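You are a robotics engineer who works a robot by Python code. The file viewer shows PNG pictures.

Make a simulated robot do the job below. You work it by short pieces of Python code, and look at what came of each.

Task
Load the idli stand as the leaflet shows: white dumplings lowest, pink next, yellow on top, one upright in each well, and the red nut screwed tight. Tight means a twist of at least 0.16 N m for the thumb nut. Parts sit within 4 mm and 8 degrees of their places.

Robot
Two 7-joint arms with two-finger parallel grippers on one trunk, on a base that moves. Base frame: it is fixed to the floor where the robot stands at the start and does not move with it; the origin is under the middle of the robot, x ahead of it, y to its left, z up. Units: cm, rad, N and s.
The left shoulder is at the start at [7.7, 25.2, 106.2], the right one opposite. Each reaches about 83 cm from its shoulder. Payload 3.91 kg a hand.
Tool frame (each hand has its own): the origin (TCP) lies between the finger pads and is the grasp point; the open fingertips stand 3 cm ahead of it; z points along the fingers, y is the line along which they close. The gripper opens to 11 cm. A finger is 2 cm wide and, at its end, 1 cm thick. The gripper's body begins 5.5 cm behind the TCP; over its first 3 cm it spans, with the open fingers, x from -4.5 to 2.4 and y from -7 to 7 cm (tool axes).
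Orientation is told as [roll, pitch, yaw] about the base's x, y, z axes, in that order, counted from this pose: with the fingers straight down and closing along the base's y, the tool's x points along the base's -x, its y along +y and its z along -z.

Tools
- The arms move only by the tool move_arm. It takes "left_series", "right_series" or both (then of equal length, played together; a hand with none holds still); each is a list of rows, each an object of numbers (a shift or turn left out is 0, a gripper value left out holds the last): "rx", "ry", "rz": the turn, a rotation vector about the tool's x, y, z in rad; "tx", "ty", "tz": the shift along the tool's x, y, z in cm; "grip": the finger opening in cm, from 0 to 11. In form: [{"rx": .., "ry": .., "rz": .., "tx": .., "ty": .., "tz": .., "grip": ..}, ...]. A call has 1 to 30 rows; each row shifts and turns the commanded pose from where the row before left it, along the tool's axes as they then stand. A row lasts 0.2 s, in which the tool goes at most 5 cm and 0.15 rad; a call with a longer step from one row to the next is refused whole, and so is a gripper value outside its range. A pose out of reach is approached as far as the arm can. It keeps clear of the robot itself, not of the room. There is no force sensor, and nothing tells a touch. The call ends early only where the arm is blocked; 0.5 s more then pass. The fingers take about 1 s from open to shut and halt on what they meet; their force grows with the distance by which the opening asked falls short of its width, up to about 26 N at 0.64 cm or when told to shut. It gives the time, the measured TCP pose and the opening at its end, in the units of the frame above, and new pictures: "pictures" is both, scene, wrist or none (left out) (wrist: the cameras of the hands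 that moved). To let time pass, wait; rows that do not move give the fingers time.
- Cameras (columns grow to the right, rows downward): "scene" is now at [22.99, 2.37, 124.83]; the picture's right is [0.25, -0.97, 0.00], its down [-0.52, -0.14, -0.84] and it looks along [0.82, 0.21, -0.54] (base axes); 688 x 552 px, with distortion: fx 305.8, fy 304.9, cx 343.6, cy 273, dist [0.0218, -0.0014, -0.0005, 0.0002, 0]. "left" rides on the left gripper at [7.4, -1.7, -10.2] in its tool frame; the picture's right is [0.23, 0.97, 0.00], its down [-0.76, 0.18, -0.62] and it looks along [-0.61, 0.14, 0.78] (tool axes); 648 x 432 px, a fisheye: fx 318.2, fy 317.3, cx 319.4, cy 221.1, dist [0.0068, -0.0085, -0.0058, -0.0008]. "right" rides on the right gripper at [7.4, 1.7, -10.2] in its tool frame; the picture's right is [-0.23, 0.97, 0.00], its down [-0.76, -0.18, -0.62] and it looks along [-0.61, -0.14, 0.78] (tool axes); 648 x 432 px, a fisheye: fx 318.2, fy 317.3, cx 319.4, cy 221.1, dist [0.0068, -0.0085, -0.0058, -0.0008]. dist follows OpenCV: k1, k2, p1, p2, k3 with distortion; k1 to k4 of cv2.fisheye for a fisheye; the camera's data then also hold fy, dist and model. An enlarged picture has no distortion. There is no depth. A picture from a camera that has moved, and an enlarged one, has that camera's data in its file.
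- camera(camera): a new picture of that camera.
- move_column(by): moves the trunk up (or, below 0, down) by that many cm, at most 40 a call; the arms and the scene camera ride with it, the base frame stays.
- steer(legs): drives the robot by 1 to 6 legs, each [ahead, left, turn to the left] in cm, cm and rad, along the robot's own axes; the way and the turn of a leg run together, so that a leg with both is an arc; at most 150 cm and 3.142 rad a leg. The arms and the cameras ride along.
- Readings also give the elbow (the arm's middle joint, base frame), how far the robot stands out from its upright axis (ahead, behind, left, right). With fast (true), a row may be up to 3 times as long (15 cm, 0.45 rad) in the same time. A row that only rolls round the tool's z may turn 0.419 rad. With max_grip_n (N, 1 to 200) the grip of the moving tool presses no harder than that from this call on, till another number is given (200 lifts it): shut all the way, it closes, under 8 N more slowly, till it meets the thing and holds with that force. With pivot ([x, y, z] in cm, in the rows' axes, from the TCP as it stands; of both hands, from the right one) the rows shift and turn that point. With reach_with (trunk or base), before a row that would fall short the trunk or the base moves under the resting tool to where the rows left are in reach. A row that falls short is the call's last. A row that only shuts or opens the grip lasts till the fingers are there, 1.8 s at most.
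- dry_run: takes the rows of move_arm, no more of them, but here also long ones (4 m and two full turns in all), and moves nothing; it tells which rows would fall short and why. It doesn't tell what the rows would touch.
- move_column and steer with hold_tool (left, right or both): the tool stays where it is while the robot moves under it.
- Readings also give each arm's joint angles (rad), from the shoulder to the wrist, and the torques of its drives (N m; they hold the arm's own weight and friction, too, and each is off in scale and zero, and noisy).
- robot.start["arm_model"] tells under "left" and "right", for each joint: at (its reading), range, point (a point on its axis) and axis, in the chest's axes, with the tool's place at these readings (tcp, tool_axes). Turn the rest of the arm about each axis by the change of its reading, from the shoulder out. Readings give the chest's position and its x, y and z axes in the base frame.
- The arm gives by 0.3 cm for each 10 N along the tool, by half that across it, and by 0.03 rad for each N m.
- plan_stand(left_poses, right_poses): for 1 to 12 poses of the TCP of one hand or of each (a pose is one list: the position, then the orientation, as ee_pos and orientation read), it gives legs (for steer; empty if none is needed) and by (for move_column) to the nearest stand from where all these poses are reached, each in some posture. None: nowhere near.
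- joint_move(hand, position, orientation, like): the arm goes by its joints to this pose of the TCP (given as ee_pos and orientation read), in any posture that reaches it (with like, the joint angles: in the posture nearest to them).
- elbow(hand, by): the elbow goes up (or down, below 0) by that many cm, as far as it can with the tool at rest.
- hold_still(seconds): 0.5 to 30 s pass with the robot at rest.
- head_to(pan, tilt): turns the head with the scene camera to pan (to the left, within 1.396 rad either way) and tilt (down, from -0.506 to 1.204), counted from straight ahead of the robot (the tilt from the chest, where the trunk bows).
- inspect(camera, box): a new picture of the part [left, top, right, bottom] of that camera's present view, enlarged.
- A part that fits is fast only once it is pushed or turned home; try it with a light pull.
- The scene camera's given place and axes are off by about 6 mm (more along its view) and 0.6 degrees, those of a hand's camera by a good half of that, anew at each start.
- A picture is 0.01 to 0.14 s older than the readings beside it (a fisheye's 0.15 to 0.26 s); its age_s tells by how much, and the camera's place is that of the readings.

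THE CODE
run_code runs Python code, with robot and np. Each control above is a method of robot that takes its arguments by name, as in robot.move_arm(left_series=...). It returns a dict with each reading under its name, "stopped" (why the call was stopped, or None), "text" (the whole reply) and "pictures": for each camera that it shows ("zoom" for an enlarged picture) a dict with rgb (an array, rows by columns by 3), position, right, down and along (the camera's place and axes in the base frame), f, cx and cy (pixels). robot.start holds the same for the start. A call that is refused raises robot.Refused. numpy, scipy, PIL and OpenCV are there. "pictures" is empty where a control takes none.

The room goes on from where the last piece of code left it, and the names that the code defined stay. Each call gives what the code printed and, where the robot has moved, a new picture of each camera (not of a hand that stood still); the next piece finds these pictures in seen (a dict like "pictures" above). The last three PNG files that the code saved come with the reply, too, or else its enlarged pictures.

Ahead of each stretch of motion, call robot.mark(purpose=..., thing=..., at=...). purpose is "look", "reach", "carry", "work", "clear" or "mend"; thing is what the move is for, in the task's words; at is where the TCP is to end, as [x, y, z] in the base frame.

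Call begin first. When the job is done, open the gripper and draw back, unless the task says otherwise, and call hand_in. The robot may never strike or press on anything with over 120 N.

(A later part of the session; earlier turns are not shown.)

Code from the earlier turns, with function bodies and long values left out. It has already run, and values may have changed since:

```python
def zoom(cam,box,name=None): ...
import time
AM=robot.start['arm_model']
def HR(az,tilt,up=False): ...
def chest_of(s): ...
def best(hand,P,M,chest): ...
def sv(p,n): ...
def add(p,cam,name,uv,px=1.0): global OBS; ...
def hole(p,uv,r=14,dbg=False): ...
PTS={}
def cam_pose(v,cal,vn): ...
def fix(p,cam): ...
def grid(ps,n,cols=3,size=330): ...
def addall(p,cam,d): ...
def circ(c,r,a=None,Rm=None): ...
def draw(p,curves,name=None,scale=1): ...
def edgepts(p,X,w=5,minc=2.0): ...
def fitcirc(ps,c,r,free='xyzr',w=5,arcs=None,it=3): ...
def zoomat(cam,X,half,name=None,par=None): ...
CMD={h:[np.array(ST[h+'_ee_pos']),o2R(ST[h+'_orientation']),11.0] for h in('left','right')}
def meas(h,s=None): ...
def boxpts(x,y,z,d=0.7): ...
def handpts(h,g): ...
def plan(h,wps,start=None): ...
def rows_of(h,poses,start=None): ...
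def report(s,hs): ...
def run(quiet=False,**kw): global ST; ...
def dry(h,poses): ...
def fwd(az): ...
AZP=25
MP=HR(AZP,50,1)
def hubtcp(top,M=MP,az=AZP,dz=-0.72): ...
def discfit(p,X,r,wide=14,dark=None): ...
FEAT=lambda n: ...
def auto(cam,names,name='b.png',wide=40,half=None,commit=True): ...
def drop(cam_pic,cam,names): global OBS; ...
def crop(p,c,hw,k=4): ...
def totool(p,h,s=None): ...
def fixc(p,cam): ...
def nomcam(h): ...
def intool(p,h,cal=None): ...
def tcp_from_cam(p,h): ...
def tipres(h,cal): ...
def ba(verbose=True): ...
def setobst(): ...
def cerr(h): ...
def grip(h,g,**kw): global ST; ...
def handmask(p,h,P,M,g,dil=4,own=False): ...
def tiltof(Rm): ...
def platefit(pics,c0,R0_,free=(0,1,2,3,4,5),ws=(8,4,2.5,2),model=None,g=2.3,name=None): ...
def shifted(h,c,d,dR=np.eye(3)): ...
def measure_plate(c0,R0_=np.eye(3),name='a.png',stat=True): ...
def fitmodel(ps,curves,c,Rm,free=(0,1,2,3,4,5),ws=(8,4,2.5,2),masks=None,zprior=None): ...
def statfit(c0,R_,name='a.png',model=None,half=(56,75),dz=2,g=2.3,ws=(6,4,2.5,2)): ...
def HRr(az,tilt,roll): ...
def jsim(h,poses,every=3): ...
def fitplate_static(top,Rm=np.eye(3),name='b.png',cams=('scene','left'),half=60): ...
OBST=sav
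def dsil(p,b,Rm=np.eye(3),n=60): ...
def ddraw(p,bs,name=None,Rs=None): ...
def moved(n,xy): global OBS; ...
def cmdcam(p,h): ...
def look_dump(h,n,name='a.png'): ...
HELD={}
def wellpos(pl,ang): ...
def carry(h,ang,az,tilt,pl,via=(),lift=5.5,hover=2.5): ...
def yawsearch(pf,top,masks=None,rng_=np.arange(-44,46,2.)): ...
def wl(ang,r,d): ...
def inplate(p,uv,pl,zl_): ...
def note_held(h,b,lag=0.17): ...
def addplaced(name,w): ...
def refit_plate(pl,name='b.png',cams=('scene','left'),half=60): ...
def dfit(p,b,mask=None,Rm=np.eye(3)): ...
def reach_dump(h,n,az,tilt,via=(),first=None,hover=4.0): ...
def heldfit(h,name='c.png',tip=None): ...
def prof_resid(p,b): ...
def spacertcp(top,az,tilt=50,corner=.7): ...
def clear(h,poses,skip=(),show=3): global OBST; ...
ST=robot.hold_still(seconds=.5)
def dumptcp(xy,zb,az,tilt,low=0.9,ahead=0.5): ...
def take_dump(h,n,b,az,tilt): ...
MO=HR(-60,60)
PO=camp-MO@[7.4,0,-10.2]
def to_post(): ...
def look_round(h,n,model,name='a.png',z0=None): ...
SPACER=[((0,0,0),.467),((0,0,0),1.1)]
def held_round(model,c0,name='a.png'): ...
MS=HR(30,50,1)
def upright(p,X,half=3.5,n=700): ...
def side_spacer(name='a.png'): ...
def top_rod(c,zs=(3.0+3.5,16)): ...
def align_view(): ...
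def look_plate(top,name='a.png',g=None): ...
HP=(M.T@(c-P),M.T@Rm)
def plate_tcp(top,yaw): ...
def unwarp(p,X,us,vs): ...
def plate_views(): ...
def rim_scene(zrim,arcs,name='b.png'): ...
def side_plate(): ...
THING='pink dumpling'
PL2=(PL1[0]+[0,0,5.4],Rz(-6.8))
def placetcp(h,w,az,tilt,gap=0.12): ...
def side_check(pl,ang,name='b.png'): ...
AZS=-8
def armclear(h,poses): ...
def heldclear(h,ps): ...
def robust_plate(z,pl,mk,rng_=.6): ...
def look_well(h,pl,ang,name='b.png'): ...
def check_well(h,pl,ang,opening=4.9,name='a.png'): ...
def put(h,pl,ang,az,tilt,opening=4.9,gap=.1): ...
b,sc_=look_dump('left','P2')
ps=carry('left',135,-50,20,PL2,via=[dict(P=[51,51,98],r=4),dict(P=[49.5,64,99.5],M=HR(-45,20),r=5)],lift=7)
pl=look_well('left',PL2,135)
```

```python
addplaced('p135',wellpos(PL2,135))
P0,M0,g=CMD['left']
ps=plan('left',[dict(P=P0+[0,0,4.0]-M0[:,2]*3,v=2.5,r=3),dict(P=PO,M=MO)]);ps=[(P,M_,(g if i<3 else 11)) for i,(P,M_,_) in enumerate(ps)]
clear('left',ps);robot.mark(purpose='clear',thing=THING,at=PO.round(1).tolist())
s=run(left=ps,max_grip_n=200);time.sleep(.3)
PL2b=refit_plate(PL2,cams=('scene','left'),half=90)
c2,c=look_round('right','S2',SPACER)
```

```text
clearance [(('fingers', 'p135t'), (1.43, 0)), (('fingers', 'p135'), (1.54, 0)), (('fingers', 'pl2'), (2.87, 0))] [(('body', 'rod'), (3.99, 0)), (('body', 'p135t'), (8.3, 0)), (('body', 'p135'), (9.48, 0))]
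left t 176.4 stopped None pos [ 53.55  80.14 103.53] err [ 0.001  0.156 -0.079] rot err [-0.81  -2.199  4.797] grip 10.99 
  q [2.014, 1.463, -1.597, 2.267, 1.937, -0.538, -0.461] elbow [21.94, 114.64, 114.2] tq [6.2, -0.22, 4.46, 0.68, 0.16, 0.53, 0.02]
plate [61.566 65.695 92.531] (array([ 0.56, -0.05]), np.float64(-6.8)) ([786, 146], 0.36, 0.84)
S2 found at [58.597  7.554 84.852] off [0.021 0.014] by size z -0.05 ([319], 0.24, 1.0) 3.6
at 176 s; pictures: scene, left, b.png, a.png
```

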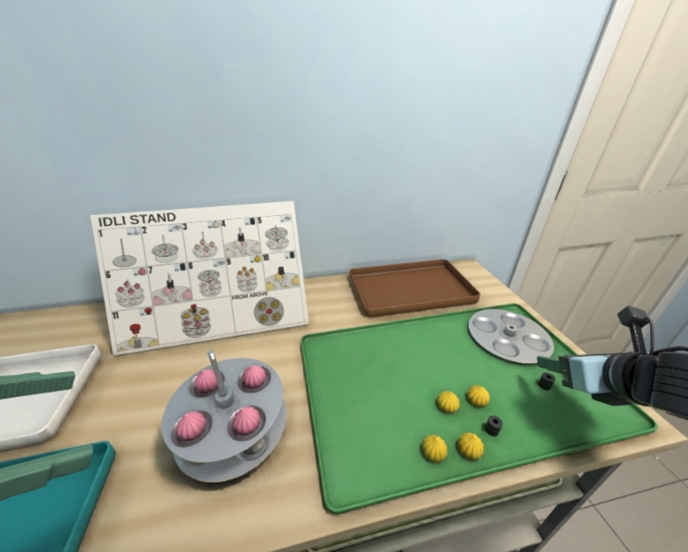

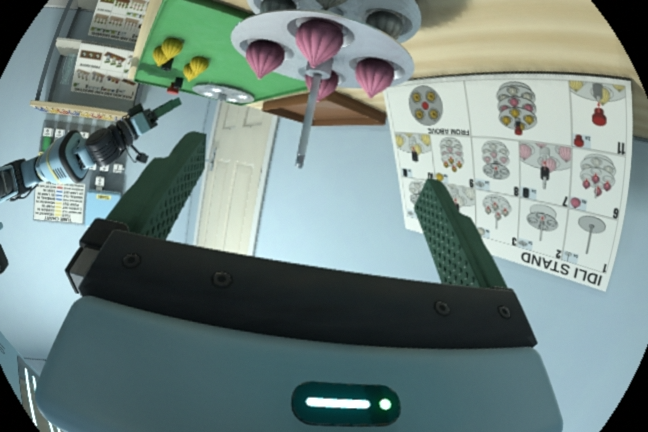

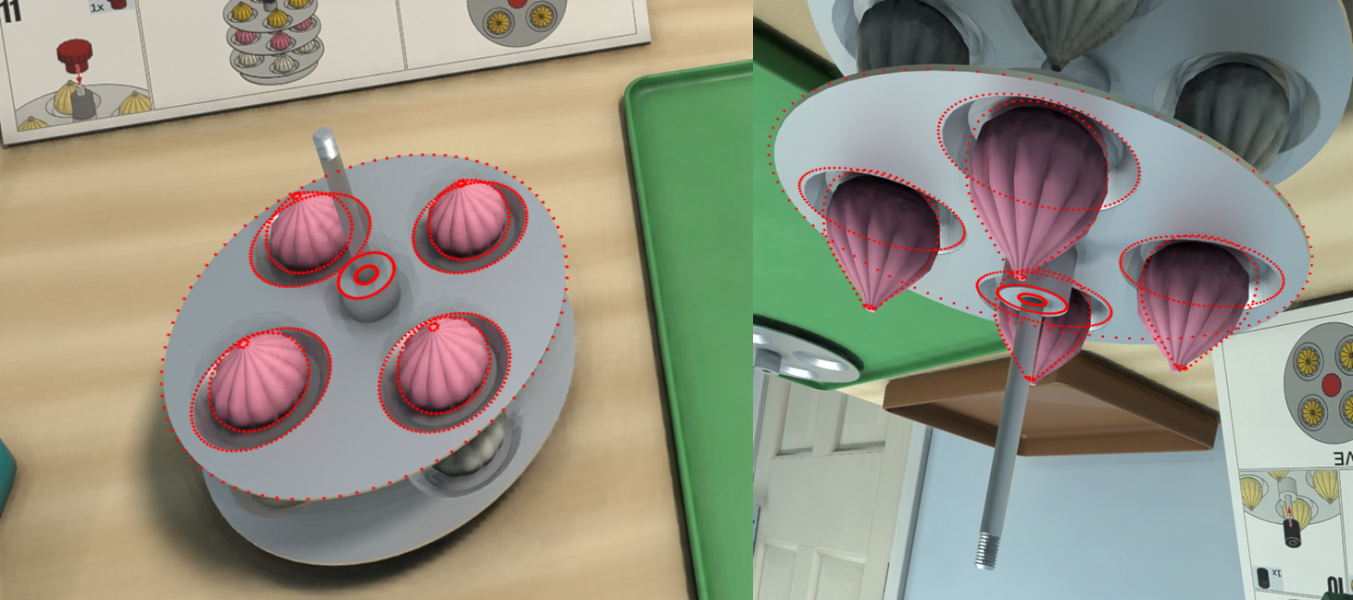

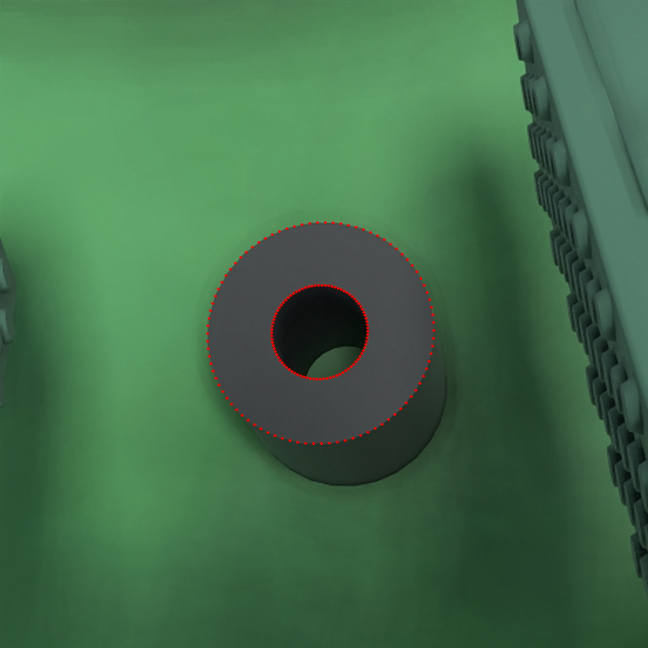

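```python
G,M=spacertcp(c2,AZS)
robot.mark(purpose='reach',thing='spacer',at=G.round(1).tolist())
s=run(right=plan('right',[dict(P=G+[0,0,1],v=1.5),dict(P=G,v=1)]),quiet=True);assert abs(meas('right')[0][2]-G[2])<.5
s=grip('right',0,max_grip_n=20);time.sleep(.25);del OBST['S2']
SH=held_round(SPACER,c2,'c.png')
RODC=np.array([61.77,65.85,PTS['RT'][2]])
T=RODC+[0,0,2.6+.35]-MS@SH
robot.mark(purpose='carry',thing='spacer',at=(PL2[0]+[0,0,2.6]-MS@SH).round(1).tolist())
ps=plan('right',[dict(P=G+[0.5,0,7],v=2.5,r=4),dict(P=[62,34,102],M=HR(12,50,1),r=10),dict(P=T+[0,-4,2.0],M=MS,r=2),dict(P=T,v=1.5)])
jsim('right',ps);s=run(right=ps);time.sleep(.35)
r1,o1,r2_=align_view()
```

```text
right grip 2.07 t 178.6 None
top in hand [ 0.342 -0.052  1.722] ([250], 0.23, 0.99)
 model: margin 0.23 lowest elbow 109.6 miss 0.0 end q [ 1.91  0.19 -1.35  1.89  0.73 -1.4  -2.02]
right t 183.0 stopped None pos [ 60.41  65.08 105.28] err [-0.053  0.045  0.066] rot err [-1.892  1.984  1.229] grip 2.07 
  q [1.972, 0.208, -1.415, 1.888, 0.768, -1.354, -1.97] elbow [47.51, 27.12, 112.95] tq [23.59, 0.33, 7.03, -0.65, -0.49, 0.38, 0.22]
side: part-rod -0.440 (widths 138 78) gap 1.02
top: right is [ 0.723 -0.691  0.   ]
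at 183 s; pictures: scene, right, c.png, a.png
```

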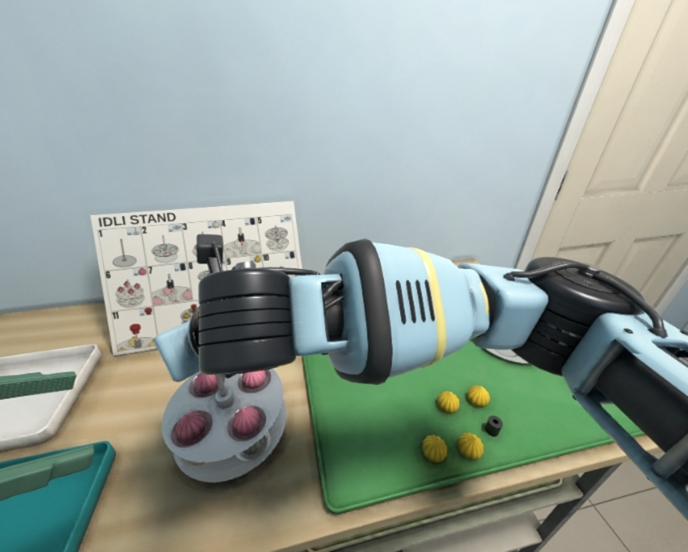

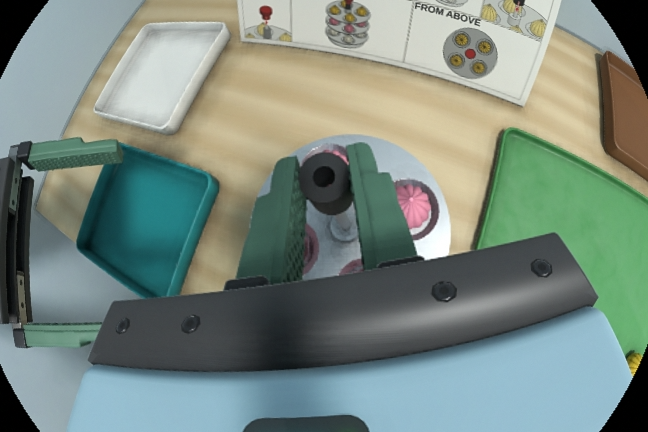

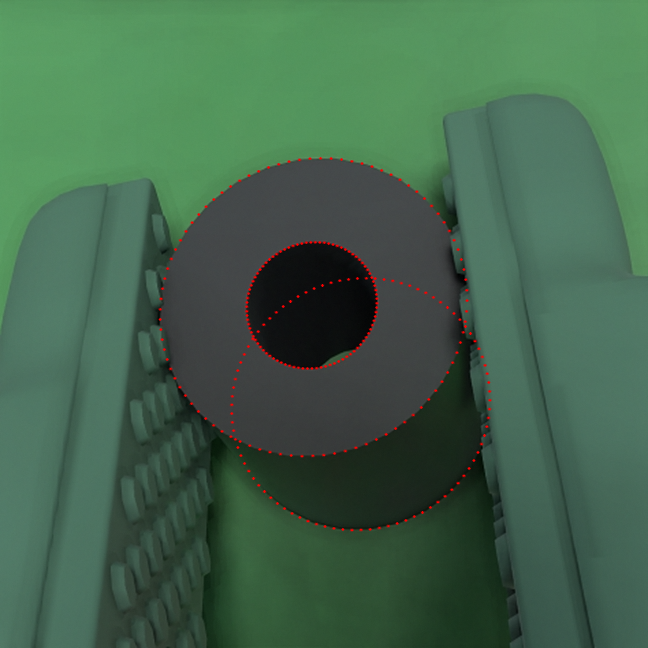

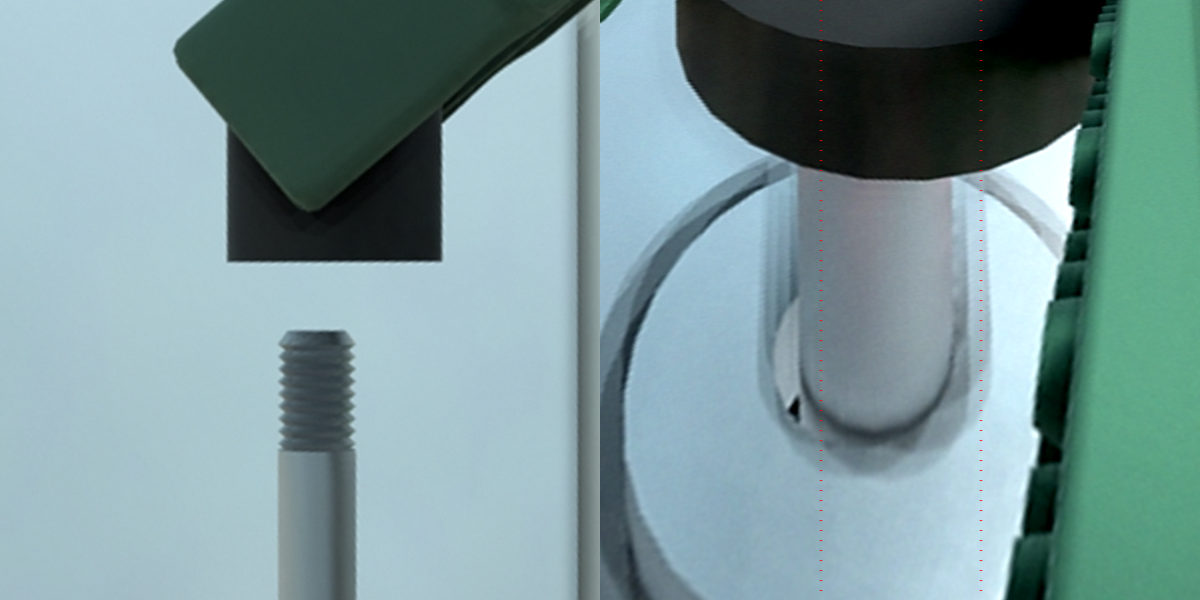

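```python
s=run(right=plan('right',[dict(P=CMD['right'][0]+[.05,.22,-.42],n=2)]),quiet=True);time.sleep(.35)
r1,o1,r2_=align_view()
```

```text
side: part-rod -0.045 (widths 217 78) gap 0.27
top: right is [ 0.723 -0.691  0.   ]
at 184 s; pictures: scene, right, a.png
```

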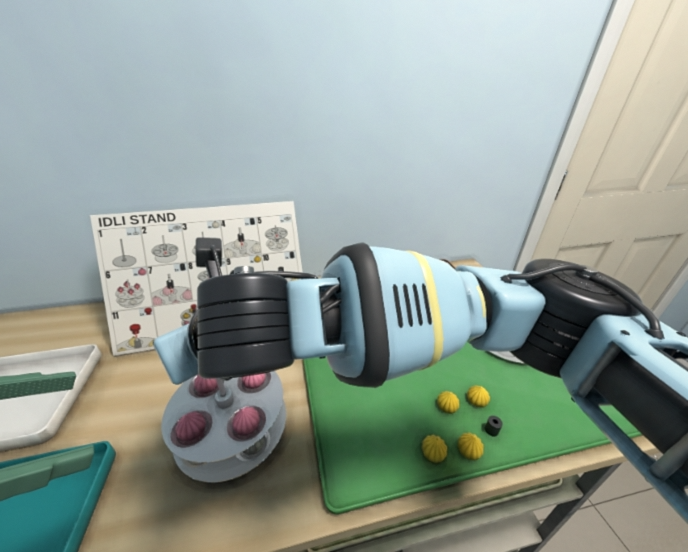

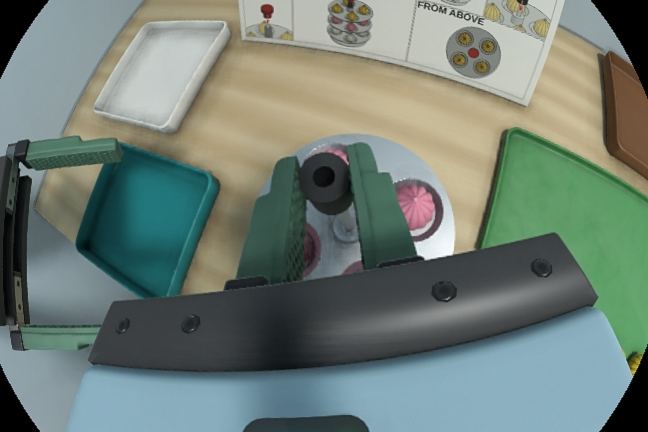

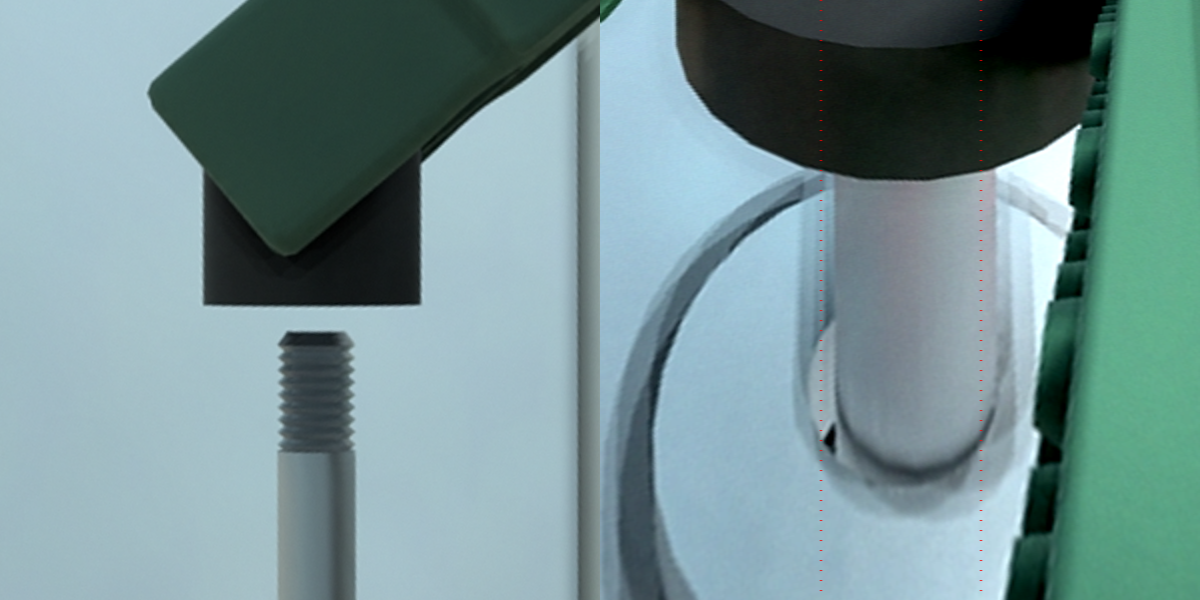

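```python
P=CMD['right'][0]
s=run(right=plan('right',[dict(P=P+[.01,-.1,-.1],n=1),dict(P=P+[.01,-.1,-1.0],v=.3)]),quiet=True);time.sleep(.3)
r1,o1,r2_=align_view()
```

```text
side: part-rod -0.050 (widths 218 78) gap 0.44
top: right is [ 0.723 -0.691  0.   ]
at 185 s; pictures: scene, right, a.png
```

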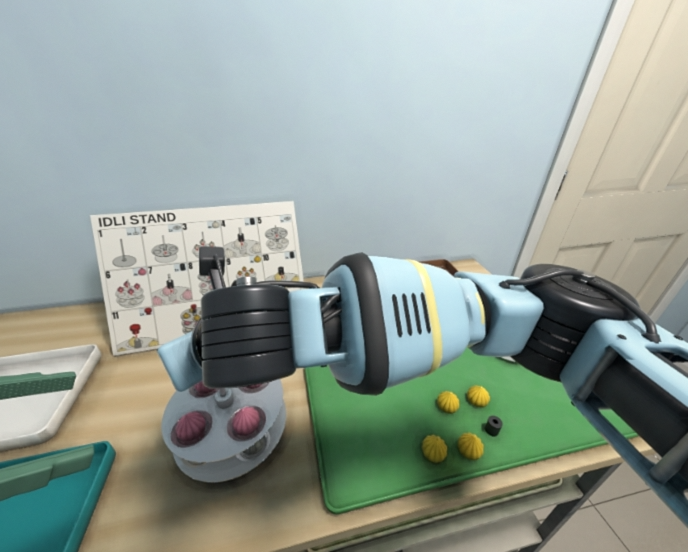

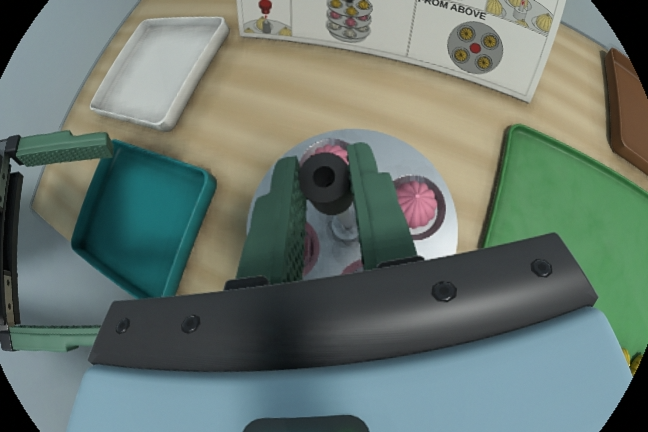

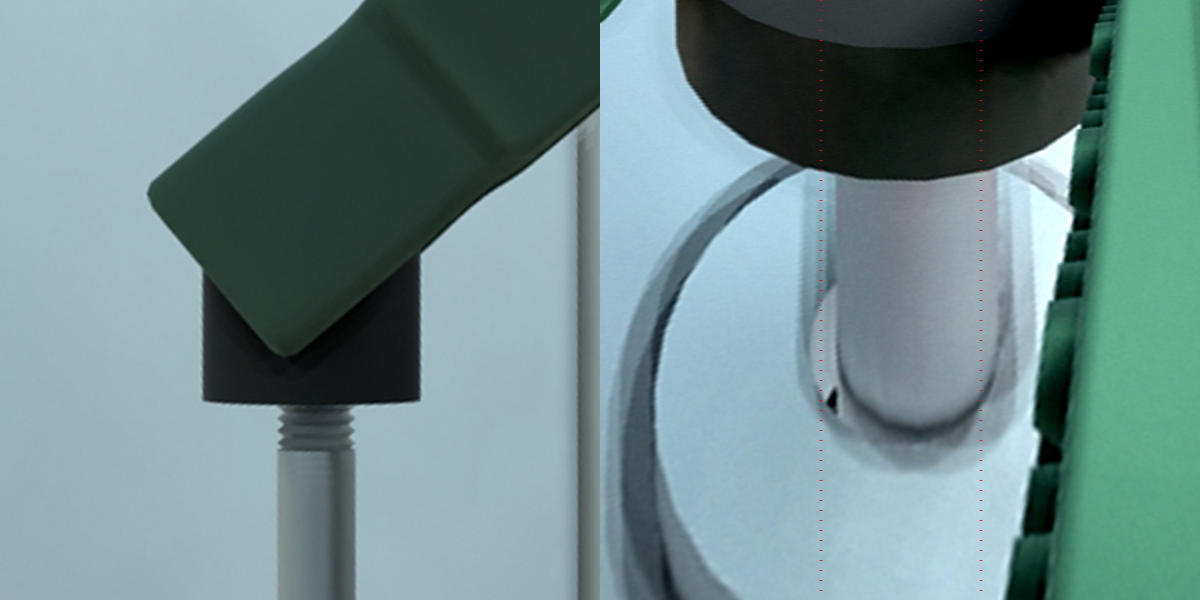

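```python
P=CMD['right'][0]
ps=plan('right',[dict(P=P+[.01,-.07,-1.5],n=1),dict(P=P+[.01,-.07,-7.5],v=1.9),dict(P=P+[.01,-.07,-8.45],v=.5)])
s=run(right=ps);time.sleep(.3)
z=zoomat('left',PL2[0]+[0,0,1],54);sv(z['rgb'][::-1,::-1].copy(),'a.png')
z=zoom('right',[272,128,380,236],'b.png')
for az in(-55,-40,-20,0,10,20):
    M_=HR(az,50,1);G=hubtcp(PTS['H3'],M_,az,dz=-.6);o=best('right',G,M_,chest_of(ST));print(az,o and (round(o[0],2),o[1].round(2)),end='');clear('right',[(G,M_,4.2)],skip=('H3','H3p','table'),show=1)
```

```text
right t 186.5 stopped None pos [60.36 65.12 95.45] err [-0.173  0.035  0.106] rot err [-1.946  0.799 -2.537] grip 2.06 
  q [1.812, 0.215, -1.552, 1.868, 0.552, -1.251, -1.904] elbow [47.25, 27.05, 107.49] tq [22.95, -1.43, 6.91, 0.23, -0.63, 0.63, 0.22]
-55 (np.float64(0.68), array([ 1.74,  0.93, -1.61,  1.44,  0.52, -1.33, -1.4 ])) clearance [(('fingers', 'N'), (8.33, 0))] [(('body', 'N'), (6.55, 0))]
-40 (np.float64(0.88), array([ 1.64,  1.05, -1.49,  1.55,  0.46, -1.13, -1.6 ])) clearance [(('fingers', 'N'), (7.58, 0))] [(('body', 'N'), (3.93, 0))]
-20 (np.float64(0.93), array([ 1.64,  1.18, -1.52,  1.58,  0.54, -0.77, -1.87])) clearance [(('fingers', 'N'), (6.6, 0))] [(('body', 'N'), (1.98, 0))]
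0 (np.float64(0.59), array([ 1.82,  1.24, -1.78,  1.5 ,  0.94, -0.37, -2.41])) clearance [(('fingers', 'N'), (6.59, 0))] [(('body', 'N'), (3.13, 0))]
10 (np.float64(0.31), array([ 0.85,  0.62,  0.17,  1.41,  0.88, -1.12,  2.69])) clearance [(('fingers', 'N'), (7.03, 0))] [(('body', 'N'), (3.53, 0))]
20 (np.float64(0.44), array([ 1.3 ,  1.18, -1.03,  1.29,  1.81, -0.56,  2.56])) clearance [(('fingers', 'N'), (7.43, 0))] [(('body', 'N'), (3.67, 0))]
at 187 s; pictures: scene, right, a.png, b.png
```

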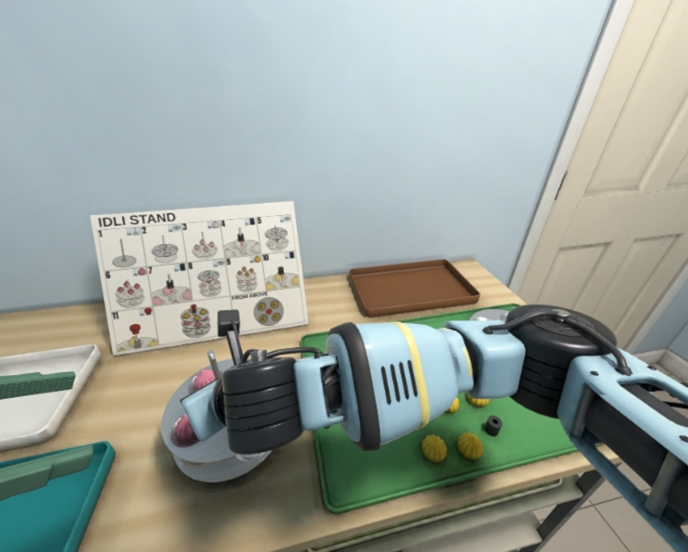

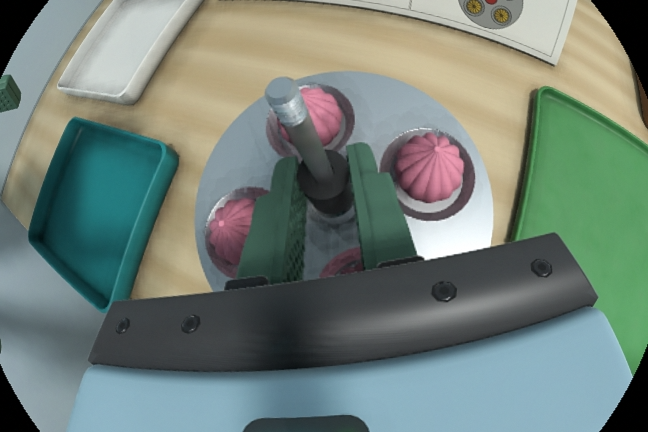

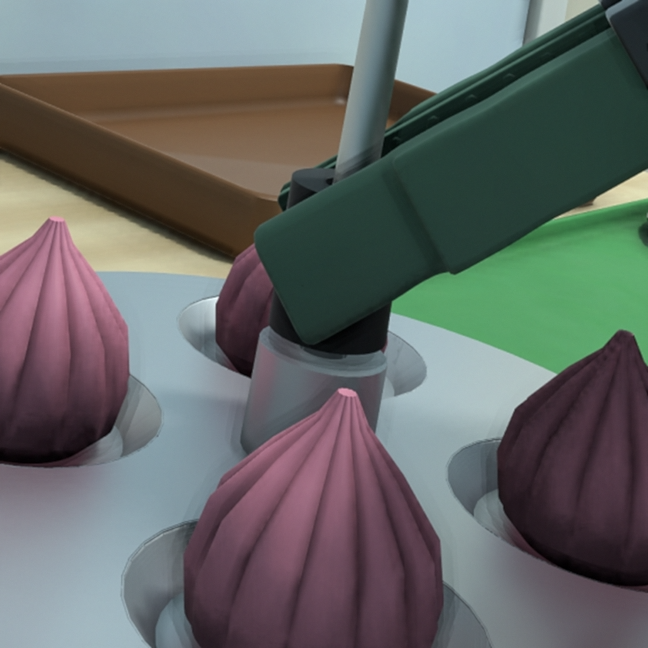

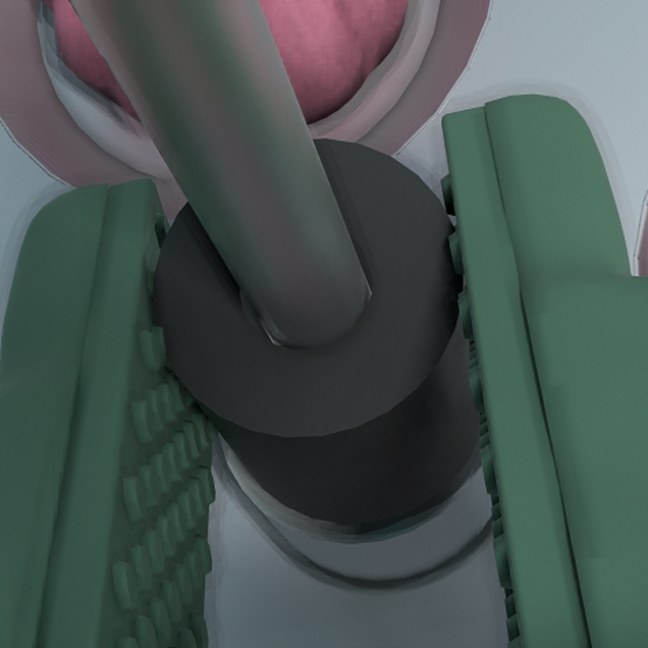

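```python
import inspect
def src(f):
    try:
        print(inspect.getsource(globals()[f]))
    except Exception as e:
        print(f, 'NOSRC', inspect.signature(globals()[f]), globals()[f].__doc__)
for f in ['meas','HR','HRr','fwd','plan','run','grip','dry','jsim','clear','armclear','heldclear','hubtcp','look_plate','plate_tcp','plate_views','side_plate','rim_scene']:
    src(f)
print(CMD)
print({k:np.round(v,2).tolist() for k,v in PTS.items()})
print([k for k in OBST if not k.startswith('rim')])
```

```text
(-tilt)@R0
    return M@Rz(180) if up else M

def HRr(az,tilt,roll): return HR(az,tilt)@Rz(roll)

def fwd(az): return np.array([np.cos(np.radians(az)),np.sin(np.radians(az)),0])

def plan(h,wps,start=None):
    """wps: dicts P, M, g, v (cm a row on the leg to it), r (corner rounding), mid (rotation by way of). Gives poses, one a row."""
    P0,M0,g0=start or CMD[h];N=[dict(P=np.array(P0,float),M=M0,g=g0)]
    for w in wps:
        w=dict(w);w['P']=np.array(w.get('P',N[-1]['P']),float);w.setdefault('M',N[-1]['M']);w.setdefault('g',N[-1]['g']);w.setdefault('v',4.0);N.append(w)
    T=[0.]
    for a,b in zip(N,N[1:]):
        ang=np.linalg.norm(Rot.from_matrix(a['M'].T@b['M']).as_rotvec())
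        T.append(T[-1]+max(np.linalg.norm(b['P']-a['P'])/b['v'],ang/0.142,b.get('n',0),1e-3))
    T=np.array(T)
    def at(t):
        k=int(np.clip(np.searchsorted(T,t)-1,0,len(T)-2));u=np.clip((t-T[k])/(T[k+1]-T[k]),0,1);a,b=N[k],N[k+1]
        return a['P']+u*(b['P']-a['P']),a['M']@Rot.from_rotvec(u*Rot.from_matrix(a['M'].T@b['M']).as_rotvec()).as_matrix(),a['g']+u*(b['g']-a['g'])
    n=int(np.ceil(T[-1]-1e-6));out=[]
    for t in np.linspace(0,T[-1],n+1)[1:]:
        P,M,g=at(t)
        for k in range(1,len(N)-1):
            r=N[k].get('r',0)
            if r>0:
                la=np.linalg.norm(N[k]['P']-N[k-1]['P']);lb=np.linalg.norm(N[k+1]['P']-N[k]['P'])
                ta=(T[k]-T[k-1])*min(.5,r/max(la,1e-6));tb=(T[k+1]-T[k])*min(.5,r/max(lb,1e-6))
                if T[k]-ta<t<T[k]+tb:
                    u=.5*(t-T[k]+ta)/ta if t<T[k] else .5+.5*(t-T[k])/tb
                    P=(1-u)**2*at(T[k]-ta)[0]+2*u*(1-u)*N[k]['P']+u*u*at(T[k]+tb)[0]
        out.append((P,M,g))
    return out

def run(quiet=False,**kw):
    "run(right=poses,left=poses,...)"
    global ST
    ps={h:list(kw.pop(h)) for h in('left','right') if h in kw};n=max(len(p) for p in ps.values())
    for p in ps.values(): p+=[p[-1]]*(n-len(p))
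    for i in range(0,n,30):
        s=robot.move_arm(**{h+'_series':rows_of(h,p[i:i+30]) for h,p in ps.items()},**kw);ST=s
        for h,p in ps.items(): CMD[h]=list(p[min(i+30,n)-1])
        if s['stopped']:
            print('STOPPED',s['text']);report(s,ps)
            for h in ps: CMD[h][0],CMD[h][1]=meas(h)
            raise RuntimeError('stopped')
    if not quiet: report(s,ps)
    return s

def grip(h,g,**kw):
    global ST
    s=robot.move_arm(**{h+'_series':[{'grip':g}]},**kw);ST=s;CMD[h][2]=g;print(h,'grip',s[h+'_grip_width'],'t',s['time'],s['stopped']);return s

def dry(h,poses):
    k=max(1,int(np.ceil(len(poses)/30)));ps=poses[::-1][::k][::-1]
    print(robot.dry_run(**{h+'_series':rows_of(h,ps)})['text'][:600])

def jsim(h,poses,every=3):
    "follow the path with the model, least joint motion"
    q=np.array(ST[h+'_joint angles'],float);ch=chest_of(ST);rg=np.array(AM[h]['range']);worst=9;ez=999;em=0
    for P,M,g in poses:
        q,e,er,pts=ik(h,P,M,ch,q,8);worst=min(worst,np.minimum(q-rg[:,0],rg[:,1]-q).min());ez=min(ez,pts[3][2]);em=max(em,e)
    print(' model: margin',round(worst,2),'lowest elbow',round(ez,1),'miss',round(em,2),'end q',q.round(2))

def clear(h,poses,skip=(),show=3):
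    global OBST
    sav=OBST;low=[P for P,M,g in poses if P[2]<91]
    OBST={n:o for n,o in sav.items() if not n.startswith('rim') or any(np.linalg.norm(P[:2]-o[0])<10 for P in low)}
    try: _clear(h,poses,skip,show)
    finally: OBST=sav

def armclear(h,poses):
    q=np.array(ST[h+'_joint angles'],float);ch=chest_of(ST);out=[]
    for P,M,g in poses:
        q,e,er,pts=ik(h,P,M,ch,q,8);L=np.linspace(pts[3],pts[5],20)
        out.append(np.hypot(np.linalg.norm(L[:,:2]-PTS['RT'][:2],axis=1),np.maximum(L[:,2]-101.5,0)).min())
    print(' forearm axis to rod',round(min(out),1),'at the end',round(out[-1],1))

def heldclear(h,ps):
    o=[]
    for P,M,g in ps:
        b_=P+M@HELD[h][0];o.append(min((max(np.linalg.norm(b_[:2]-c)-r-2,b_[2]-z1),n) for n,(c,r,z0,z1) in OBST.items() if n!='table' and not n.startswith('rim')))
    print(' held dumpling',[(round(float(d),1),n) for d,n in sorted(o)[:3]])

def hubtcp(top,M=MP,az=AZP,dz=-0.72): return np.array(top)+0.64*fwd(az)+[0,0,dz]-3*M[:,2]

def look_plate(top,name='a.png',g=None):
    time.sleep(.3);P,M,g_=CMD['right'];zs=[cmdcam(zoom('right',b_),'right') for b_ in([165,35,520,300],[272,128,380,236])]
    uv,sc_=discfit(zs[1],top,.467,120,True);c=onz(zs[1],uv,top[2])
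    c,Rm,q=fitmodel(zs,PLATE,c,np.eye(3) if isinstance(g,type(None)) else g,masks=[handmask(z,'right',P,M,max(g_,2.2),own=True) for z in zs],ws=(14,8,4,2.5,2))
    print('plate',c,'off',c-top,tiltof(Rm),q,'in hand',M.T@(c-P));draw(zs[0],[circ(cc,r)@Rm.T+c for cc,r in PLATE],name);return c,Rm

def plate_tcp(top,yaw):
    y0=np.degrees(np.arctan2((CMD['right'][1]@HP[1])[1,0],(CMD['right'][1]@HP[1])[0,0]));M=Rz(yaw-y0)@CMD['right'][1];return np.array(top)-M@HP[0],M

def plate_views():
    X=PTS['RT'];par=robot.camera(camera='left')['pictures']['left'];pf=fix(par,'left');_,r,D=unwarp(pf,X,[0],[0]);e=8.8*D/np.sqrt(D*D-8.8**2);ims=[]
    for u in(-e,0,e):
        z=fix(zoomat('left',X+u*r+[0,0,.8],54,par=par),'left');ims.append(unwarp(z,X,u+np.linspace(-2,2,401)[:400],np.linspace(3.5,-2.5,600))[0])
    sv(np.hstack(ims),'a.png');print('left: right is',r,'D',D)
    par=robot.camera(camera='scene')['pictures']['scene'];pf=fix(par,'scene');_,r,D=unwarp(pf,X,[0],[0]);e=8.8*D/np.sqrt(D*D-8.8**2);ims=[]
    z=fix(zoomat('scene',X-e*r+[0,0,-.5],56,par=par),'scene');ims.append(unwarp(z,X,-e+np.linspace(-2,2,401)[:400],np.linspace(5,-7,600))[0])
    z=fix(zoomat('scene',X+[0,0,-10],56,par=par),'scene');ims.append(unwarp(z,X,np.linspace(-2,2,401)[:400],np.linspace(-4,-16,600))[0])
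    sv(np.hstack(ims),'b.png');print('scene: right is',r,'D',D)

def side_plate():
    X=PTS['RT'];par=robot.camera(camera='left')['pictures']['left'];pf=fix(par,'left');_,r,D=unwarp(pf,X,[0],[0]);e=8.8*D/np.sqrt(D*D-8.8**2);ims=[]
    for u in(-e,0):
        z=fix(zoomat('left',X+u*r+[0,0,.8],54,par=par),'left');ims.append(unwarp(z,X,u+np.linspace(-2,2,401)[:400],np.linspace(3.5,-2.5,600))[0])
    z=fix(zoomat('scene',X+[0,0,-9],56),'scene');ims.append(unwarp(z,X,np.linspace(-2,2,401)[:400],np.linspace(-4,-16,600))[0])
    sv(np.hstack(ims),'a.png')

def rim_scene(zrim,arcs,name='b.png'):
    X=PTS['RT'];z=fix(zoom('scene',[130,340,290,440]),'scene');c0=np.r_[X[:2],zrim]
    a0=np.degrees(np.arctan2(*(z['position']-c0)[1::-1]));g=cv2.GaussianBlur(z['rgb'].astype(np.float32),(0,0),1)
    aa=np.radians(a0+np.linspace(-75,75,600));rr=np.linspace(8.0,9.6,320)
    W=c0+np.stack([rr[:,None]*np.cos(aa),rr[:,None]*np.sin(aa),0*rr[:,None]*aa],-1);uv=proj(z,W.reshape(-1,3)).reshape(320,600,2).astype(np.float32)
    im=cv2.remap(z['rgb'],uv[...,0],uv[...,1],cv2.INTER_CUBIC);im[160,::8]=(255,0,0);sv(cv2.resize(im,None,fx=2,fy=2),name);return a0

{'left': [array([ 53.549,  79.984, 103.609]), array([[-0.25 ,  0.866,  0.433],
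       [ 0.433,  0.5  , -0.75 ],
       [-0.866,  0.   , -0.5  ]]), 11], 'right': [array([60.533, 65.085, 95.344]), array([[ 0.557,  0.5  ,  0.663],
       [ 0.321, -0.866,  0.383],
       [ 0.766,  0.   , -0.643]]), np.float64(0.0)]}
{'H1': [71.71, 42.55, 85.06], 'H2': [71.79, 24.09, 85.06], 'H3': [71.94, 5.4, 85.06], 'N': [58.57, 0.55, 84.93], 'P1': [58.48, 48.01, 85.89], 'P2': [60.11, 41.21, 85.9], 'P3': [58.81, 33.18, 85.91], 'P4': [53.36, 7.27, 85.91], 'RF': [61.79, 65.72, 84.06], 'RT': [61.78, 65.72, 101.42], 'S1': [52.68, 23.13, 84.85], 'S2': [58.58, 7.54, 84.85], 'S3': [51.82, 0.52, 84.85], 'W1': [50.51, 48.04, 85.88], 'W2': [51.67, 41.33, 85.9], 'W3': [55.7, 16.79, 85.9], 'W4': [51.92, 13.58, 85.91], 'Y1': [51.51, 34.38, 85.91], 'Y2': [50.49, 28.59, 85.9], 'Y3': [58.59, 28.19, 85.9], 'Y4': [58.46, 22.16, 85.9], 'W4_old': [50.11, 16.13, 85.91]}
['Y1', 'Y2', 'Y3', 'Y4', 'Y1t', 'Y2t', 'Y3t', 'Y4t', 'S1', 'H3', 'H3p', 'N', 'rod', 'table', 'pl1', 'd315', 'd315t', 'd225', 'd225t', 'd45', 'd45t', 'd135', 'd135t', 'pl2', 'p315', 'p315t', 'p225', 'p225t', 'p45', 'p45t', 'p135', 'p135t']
at 187 s; pictures: none, as the robot has not moved
```

```python
p=robot.camera(camera='scene')['pictures']['scene'];sv(p['rgb'],'a.png')
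z=zoomat('left',np.array([61.8,65.75,95]),200);sv(z['rgb'],'b.png')
z=zoomat('scene',np.array([61.8,65.75,92]),130);sv(z['rgb'],'c.png')
```

```text
at 187 s; pictures: a.png, b.png, c.png
```

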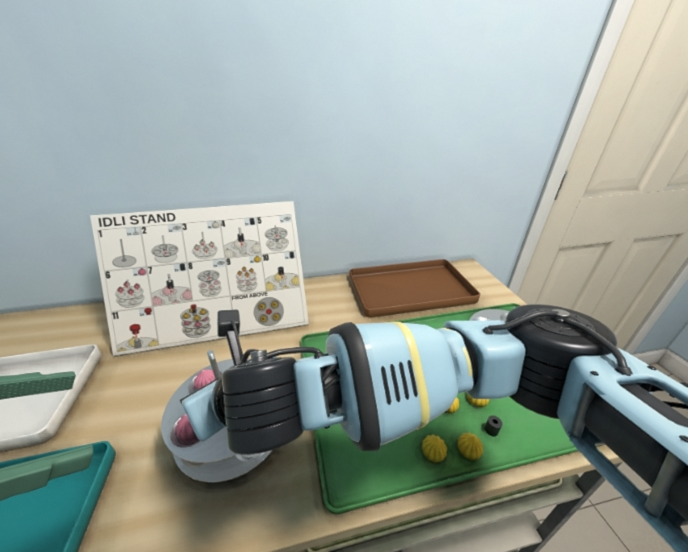

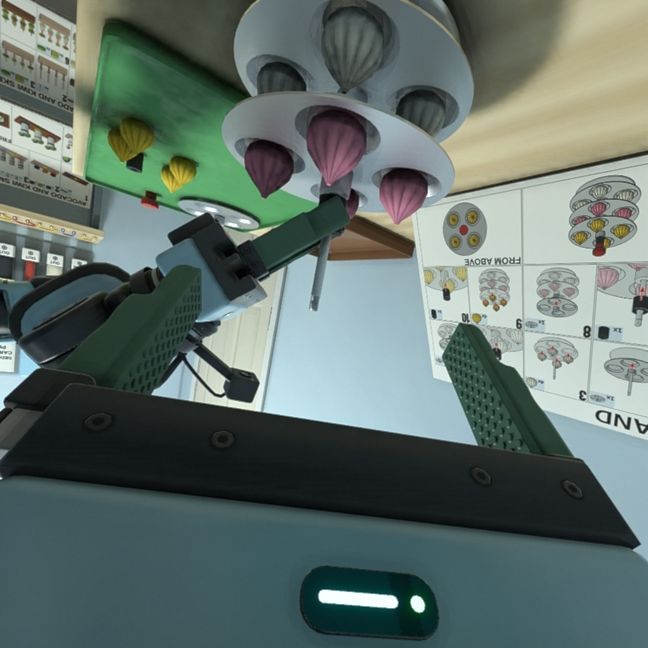

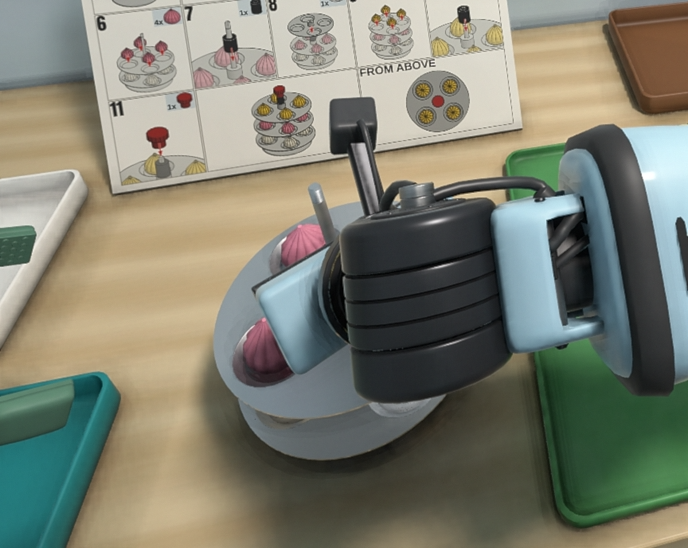

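```python
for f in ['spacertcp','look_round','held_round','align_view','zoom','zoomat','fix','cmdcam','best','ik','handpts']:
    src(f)
print(MP,AZP,HP,OBST['H3'],OBST['H3p'],OBST['rod'],OBST['N'],OBST['S1'])
print(ST['right_joint angles'], AM['right']['range'])
z=zoomat('left',np.array([61.8,65.75,93]),60);sv(z['rgb'][::-1,::-1].copy(),'a.png')
z=zoom('scene',[90,195,315,360]);sv(z['rgb'],'b.png')
```

```text
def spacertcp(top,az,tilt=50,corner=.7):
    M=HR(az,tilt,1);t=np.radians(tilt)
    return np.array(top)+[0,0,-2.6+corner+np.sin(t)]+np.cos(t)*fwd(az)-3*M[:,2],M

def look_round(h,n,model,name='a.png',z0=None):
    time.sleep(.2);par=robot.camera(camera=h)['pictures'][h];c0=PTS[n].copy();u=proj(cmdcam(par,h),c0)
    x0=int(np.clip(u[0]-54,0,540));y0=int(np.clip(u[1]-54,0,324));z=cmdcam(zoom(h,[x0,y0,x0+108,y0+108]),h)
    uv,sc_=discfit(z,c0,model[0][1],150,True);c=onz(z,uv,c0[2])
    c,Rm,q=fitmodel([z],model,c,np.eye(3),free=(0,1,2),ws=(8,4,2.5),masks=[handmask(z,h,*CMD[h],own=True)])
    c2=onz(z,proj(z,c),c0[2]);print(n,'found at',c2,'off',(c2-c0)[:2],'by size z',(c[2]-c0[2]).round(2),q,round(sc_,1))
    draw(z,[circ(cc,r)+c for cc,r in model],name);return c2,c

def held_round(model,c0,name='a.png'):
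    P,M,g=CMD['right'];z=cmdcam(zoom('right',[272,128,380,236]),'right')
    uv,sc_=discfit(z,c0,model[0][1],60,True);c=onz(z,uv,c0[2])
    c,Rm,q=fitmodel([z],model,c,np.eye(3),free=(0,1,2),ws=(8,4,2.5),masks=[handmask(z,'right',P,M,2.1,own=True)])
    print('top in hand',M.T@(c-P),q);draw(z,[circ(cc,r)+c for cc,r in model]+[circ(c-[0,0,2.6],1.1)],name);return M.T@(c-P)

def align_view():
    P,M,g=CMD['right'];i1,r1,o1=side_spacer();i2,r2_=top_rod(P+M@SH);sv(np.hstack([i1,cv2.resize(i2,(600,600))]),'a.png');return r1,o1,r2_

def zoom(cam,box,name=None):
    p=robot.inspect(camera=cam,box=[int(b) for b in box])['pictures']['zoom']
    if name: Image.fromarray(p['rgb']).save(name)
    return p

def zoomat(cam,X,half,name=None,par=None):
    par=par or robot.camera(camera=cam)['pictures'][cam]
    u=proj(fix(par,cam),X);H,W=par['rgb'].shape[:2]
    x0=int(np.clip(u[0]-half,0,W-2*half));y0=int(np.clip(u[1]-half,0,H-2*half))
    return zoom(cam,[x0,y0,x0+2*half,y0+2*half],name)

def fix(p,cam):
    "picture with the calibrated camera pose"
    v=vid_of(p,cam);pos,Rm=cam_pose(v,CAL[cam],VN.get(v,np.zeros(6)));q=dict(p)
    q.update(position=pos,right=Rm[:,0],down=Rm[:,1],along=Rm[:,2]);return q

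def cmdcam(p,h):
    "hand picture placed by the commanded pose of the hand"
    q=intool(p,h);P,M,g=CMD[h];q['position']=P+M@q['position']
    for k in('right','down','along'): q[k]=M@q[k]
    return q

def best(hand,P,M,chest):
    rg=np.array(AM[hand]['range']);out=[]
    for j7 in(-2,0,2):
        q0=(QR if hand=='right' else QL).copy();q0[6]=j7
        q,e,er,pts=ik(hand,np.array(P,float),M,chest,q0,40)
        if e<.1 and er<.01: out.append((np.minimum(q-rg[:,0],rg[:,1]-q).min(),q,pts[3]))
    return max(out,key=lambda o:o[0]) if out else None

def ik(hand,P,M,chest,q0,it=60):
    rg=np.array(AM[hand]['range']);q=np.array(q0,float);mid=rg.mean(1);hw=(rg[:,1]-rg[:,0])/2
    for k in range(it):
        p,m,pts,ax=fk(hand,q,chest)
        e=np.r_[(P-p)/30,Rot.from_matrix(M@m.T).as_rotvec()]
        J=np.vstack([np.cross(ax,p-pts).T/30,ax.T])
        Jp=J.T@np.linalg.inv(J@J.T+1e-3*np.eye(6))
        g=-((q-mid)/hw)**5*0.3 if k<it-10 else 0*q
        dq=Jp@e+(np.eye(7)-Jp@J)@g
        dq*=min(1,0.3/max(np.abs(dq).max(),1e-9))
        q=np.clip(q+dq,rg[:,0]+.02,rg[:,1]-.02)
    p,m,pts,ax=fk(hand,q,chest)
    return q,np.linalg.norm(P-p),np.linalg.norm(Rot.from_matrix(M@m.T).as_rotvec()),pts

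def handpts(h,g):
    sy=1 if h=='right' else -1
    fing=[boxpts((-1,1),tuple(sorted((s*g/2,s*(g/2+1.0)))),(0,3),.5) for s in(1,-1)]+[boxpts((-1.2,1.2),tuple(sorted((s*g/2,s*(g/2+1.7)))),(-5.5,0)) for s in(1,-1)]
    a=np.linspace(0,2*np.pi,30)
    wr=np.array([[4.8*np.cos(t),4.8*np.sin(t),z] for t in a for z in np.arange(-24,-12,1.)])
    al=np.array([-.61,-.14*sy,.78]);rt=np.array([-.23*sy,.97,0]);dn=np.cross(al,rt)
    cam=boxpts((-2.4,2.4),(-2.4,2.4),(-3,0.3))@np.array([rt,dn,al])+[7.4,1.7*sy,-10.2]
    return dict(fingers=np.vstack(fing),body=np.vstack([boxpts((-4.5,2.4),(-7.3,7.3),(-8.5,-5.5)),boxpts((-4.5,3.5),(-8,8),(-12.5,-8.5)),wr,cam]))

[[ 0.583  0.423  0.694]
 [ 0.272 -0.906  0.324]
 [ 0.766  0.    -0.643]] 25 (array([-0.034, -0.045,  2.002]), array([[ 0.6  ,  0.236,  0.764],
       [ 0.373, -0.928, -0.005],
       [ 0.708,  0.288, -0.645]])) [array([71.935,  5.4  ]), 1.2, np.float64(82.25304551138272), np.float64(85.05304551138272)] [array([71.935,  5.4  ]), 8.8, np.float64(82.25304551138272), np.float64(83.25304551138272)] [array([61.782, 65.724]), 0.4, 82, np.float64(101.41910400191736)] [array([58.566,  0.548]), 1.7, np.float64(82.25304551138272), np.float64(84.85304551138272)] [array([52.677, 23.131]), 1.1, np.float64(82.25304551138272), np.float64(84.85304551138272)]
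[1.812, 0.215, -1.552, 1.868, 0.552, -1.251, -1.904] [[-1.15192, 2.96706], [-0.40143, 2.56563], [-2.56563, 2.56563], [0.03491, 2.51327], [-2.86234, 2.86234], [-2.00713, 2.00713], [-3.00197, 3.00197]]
at 187 s; pictures: a.png, b.png
```

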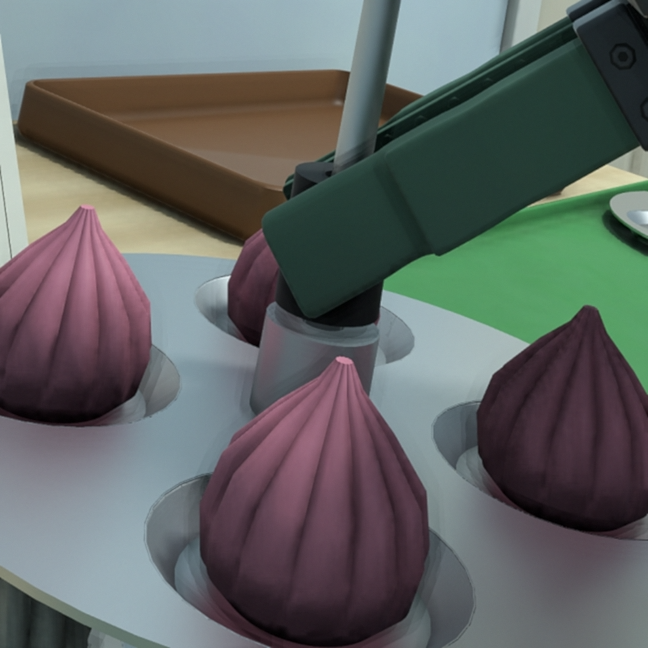

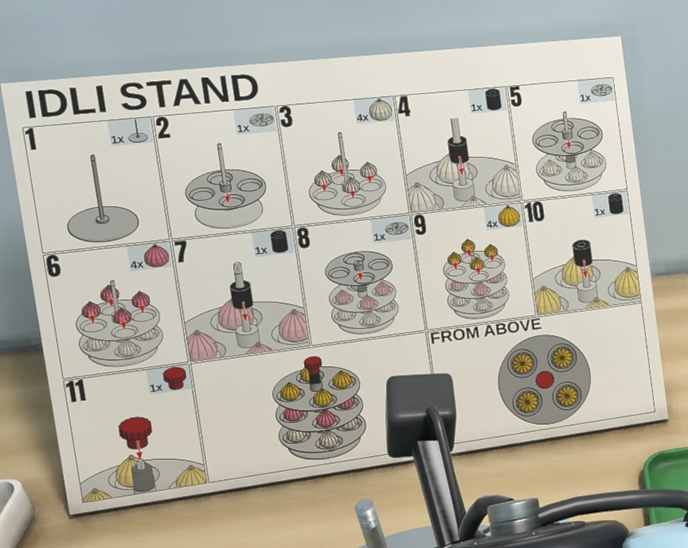

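```python
P0,M0,g0=CMD['right']
AZ3=-55;M3=HR(AZ3,50,1);G3=hubtcp(PTS['H3'],M3,AZ3,dz=-.6)
Pr=P0-3.5*fwd(30)+[0,0,4]
wp=[dict(P=Pr,v=2,r=1.5),dict(P=[60,52,101],M=HR(12,50,1),r=5),dict(P=[65,30,98],M=HR(-25,50,1),r=6),dict(P=G3+[0,0,6.5]-1.0*fwd(AZ3),M=M3,r=2,g=4.4),dict(P=G3+[0,0,4],v=1.5)]
ps=plan('right',wp,start=[P0,M0,3.8])
ps=[(P,M,(3.8 if i<5 else 4.4)) for i,(P,M,g) in enumerate(ps)]
print(len(ps),G3);clear('right',ps,show=4);jsim('right',ps);armclear('right',ps);dry('right',ps)
clear('right',[(G3,M3,4.4)],skip=('H3',))
```

```text
19 [70.987  6.758 86.393]
 clearance [(('fingers', 'rod'), (1.43, 0)), (('fingers', 'p135t'), (1.67, 0)), (('fingers', 'p315t'), (2.32, 0)), (('fingers', 'p135'), (2.37, 0))] [(('body', 'p225t'), (4.99, 0)), (('body', 'rod'), (5.06, 0)), (('body', 'p225'), (5.69, 0)), (('body', 'pl2'), (6.6, 0))]
 model: margin 0.34 lowest elbow 107.8 miss 0.0 end q [ 1.71  0.96 -1.45  1.5   0.51 -1.42 -1.5 ]
 forearm axis to rod 18.9 at the end 47.1
every row is in reach
 clearance [(('fingers', 'H3p'), (0.45, 0)), (('fingers', 'table'), (1.45, 0)), (('fingers', 'N'), (8.23, 0))] [(('body', 'H3p'), (3.23, 0)), (('body', 'table'), (4.23, 0)), (('body', 'N'), (6.55, 0))]
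at 187 s; pictures: scene
```

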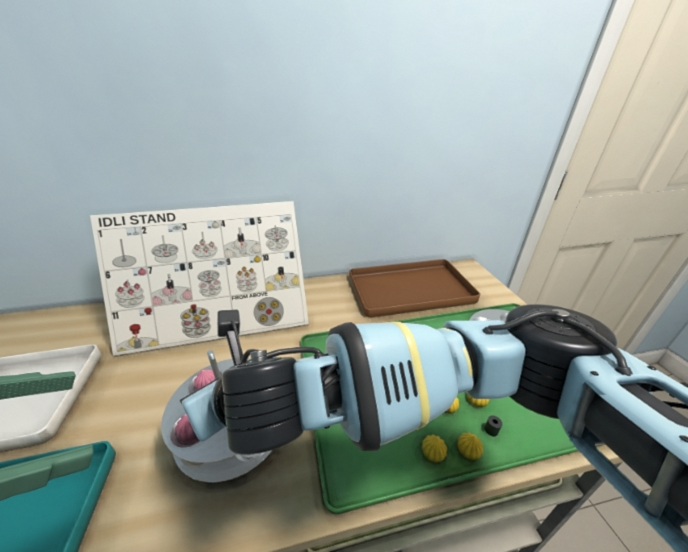

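```python
robot.mark(purpose='clear',thing='spacer',at=Pr.round(1).tolist())
grip('right',3.8)
z=zoomat('left',np.array([61.8,65.75,93]),60);sv(z['rgb'][::-1,::-1].copy(),'a.png')
```

```text
right grip 3.77 t 187.1 None
at 187 s; pictures: scene, right, a.png
```

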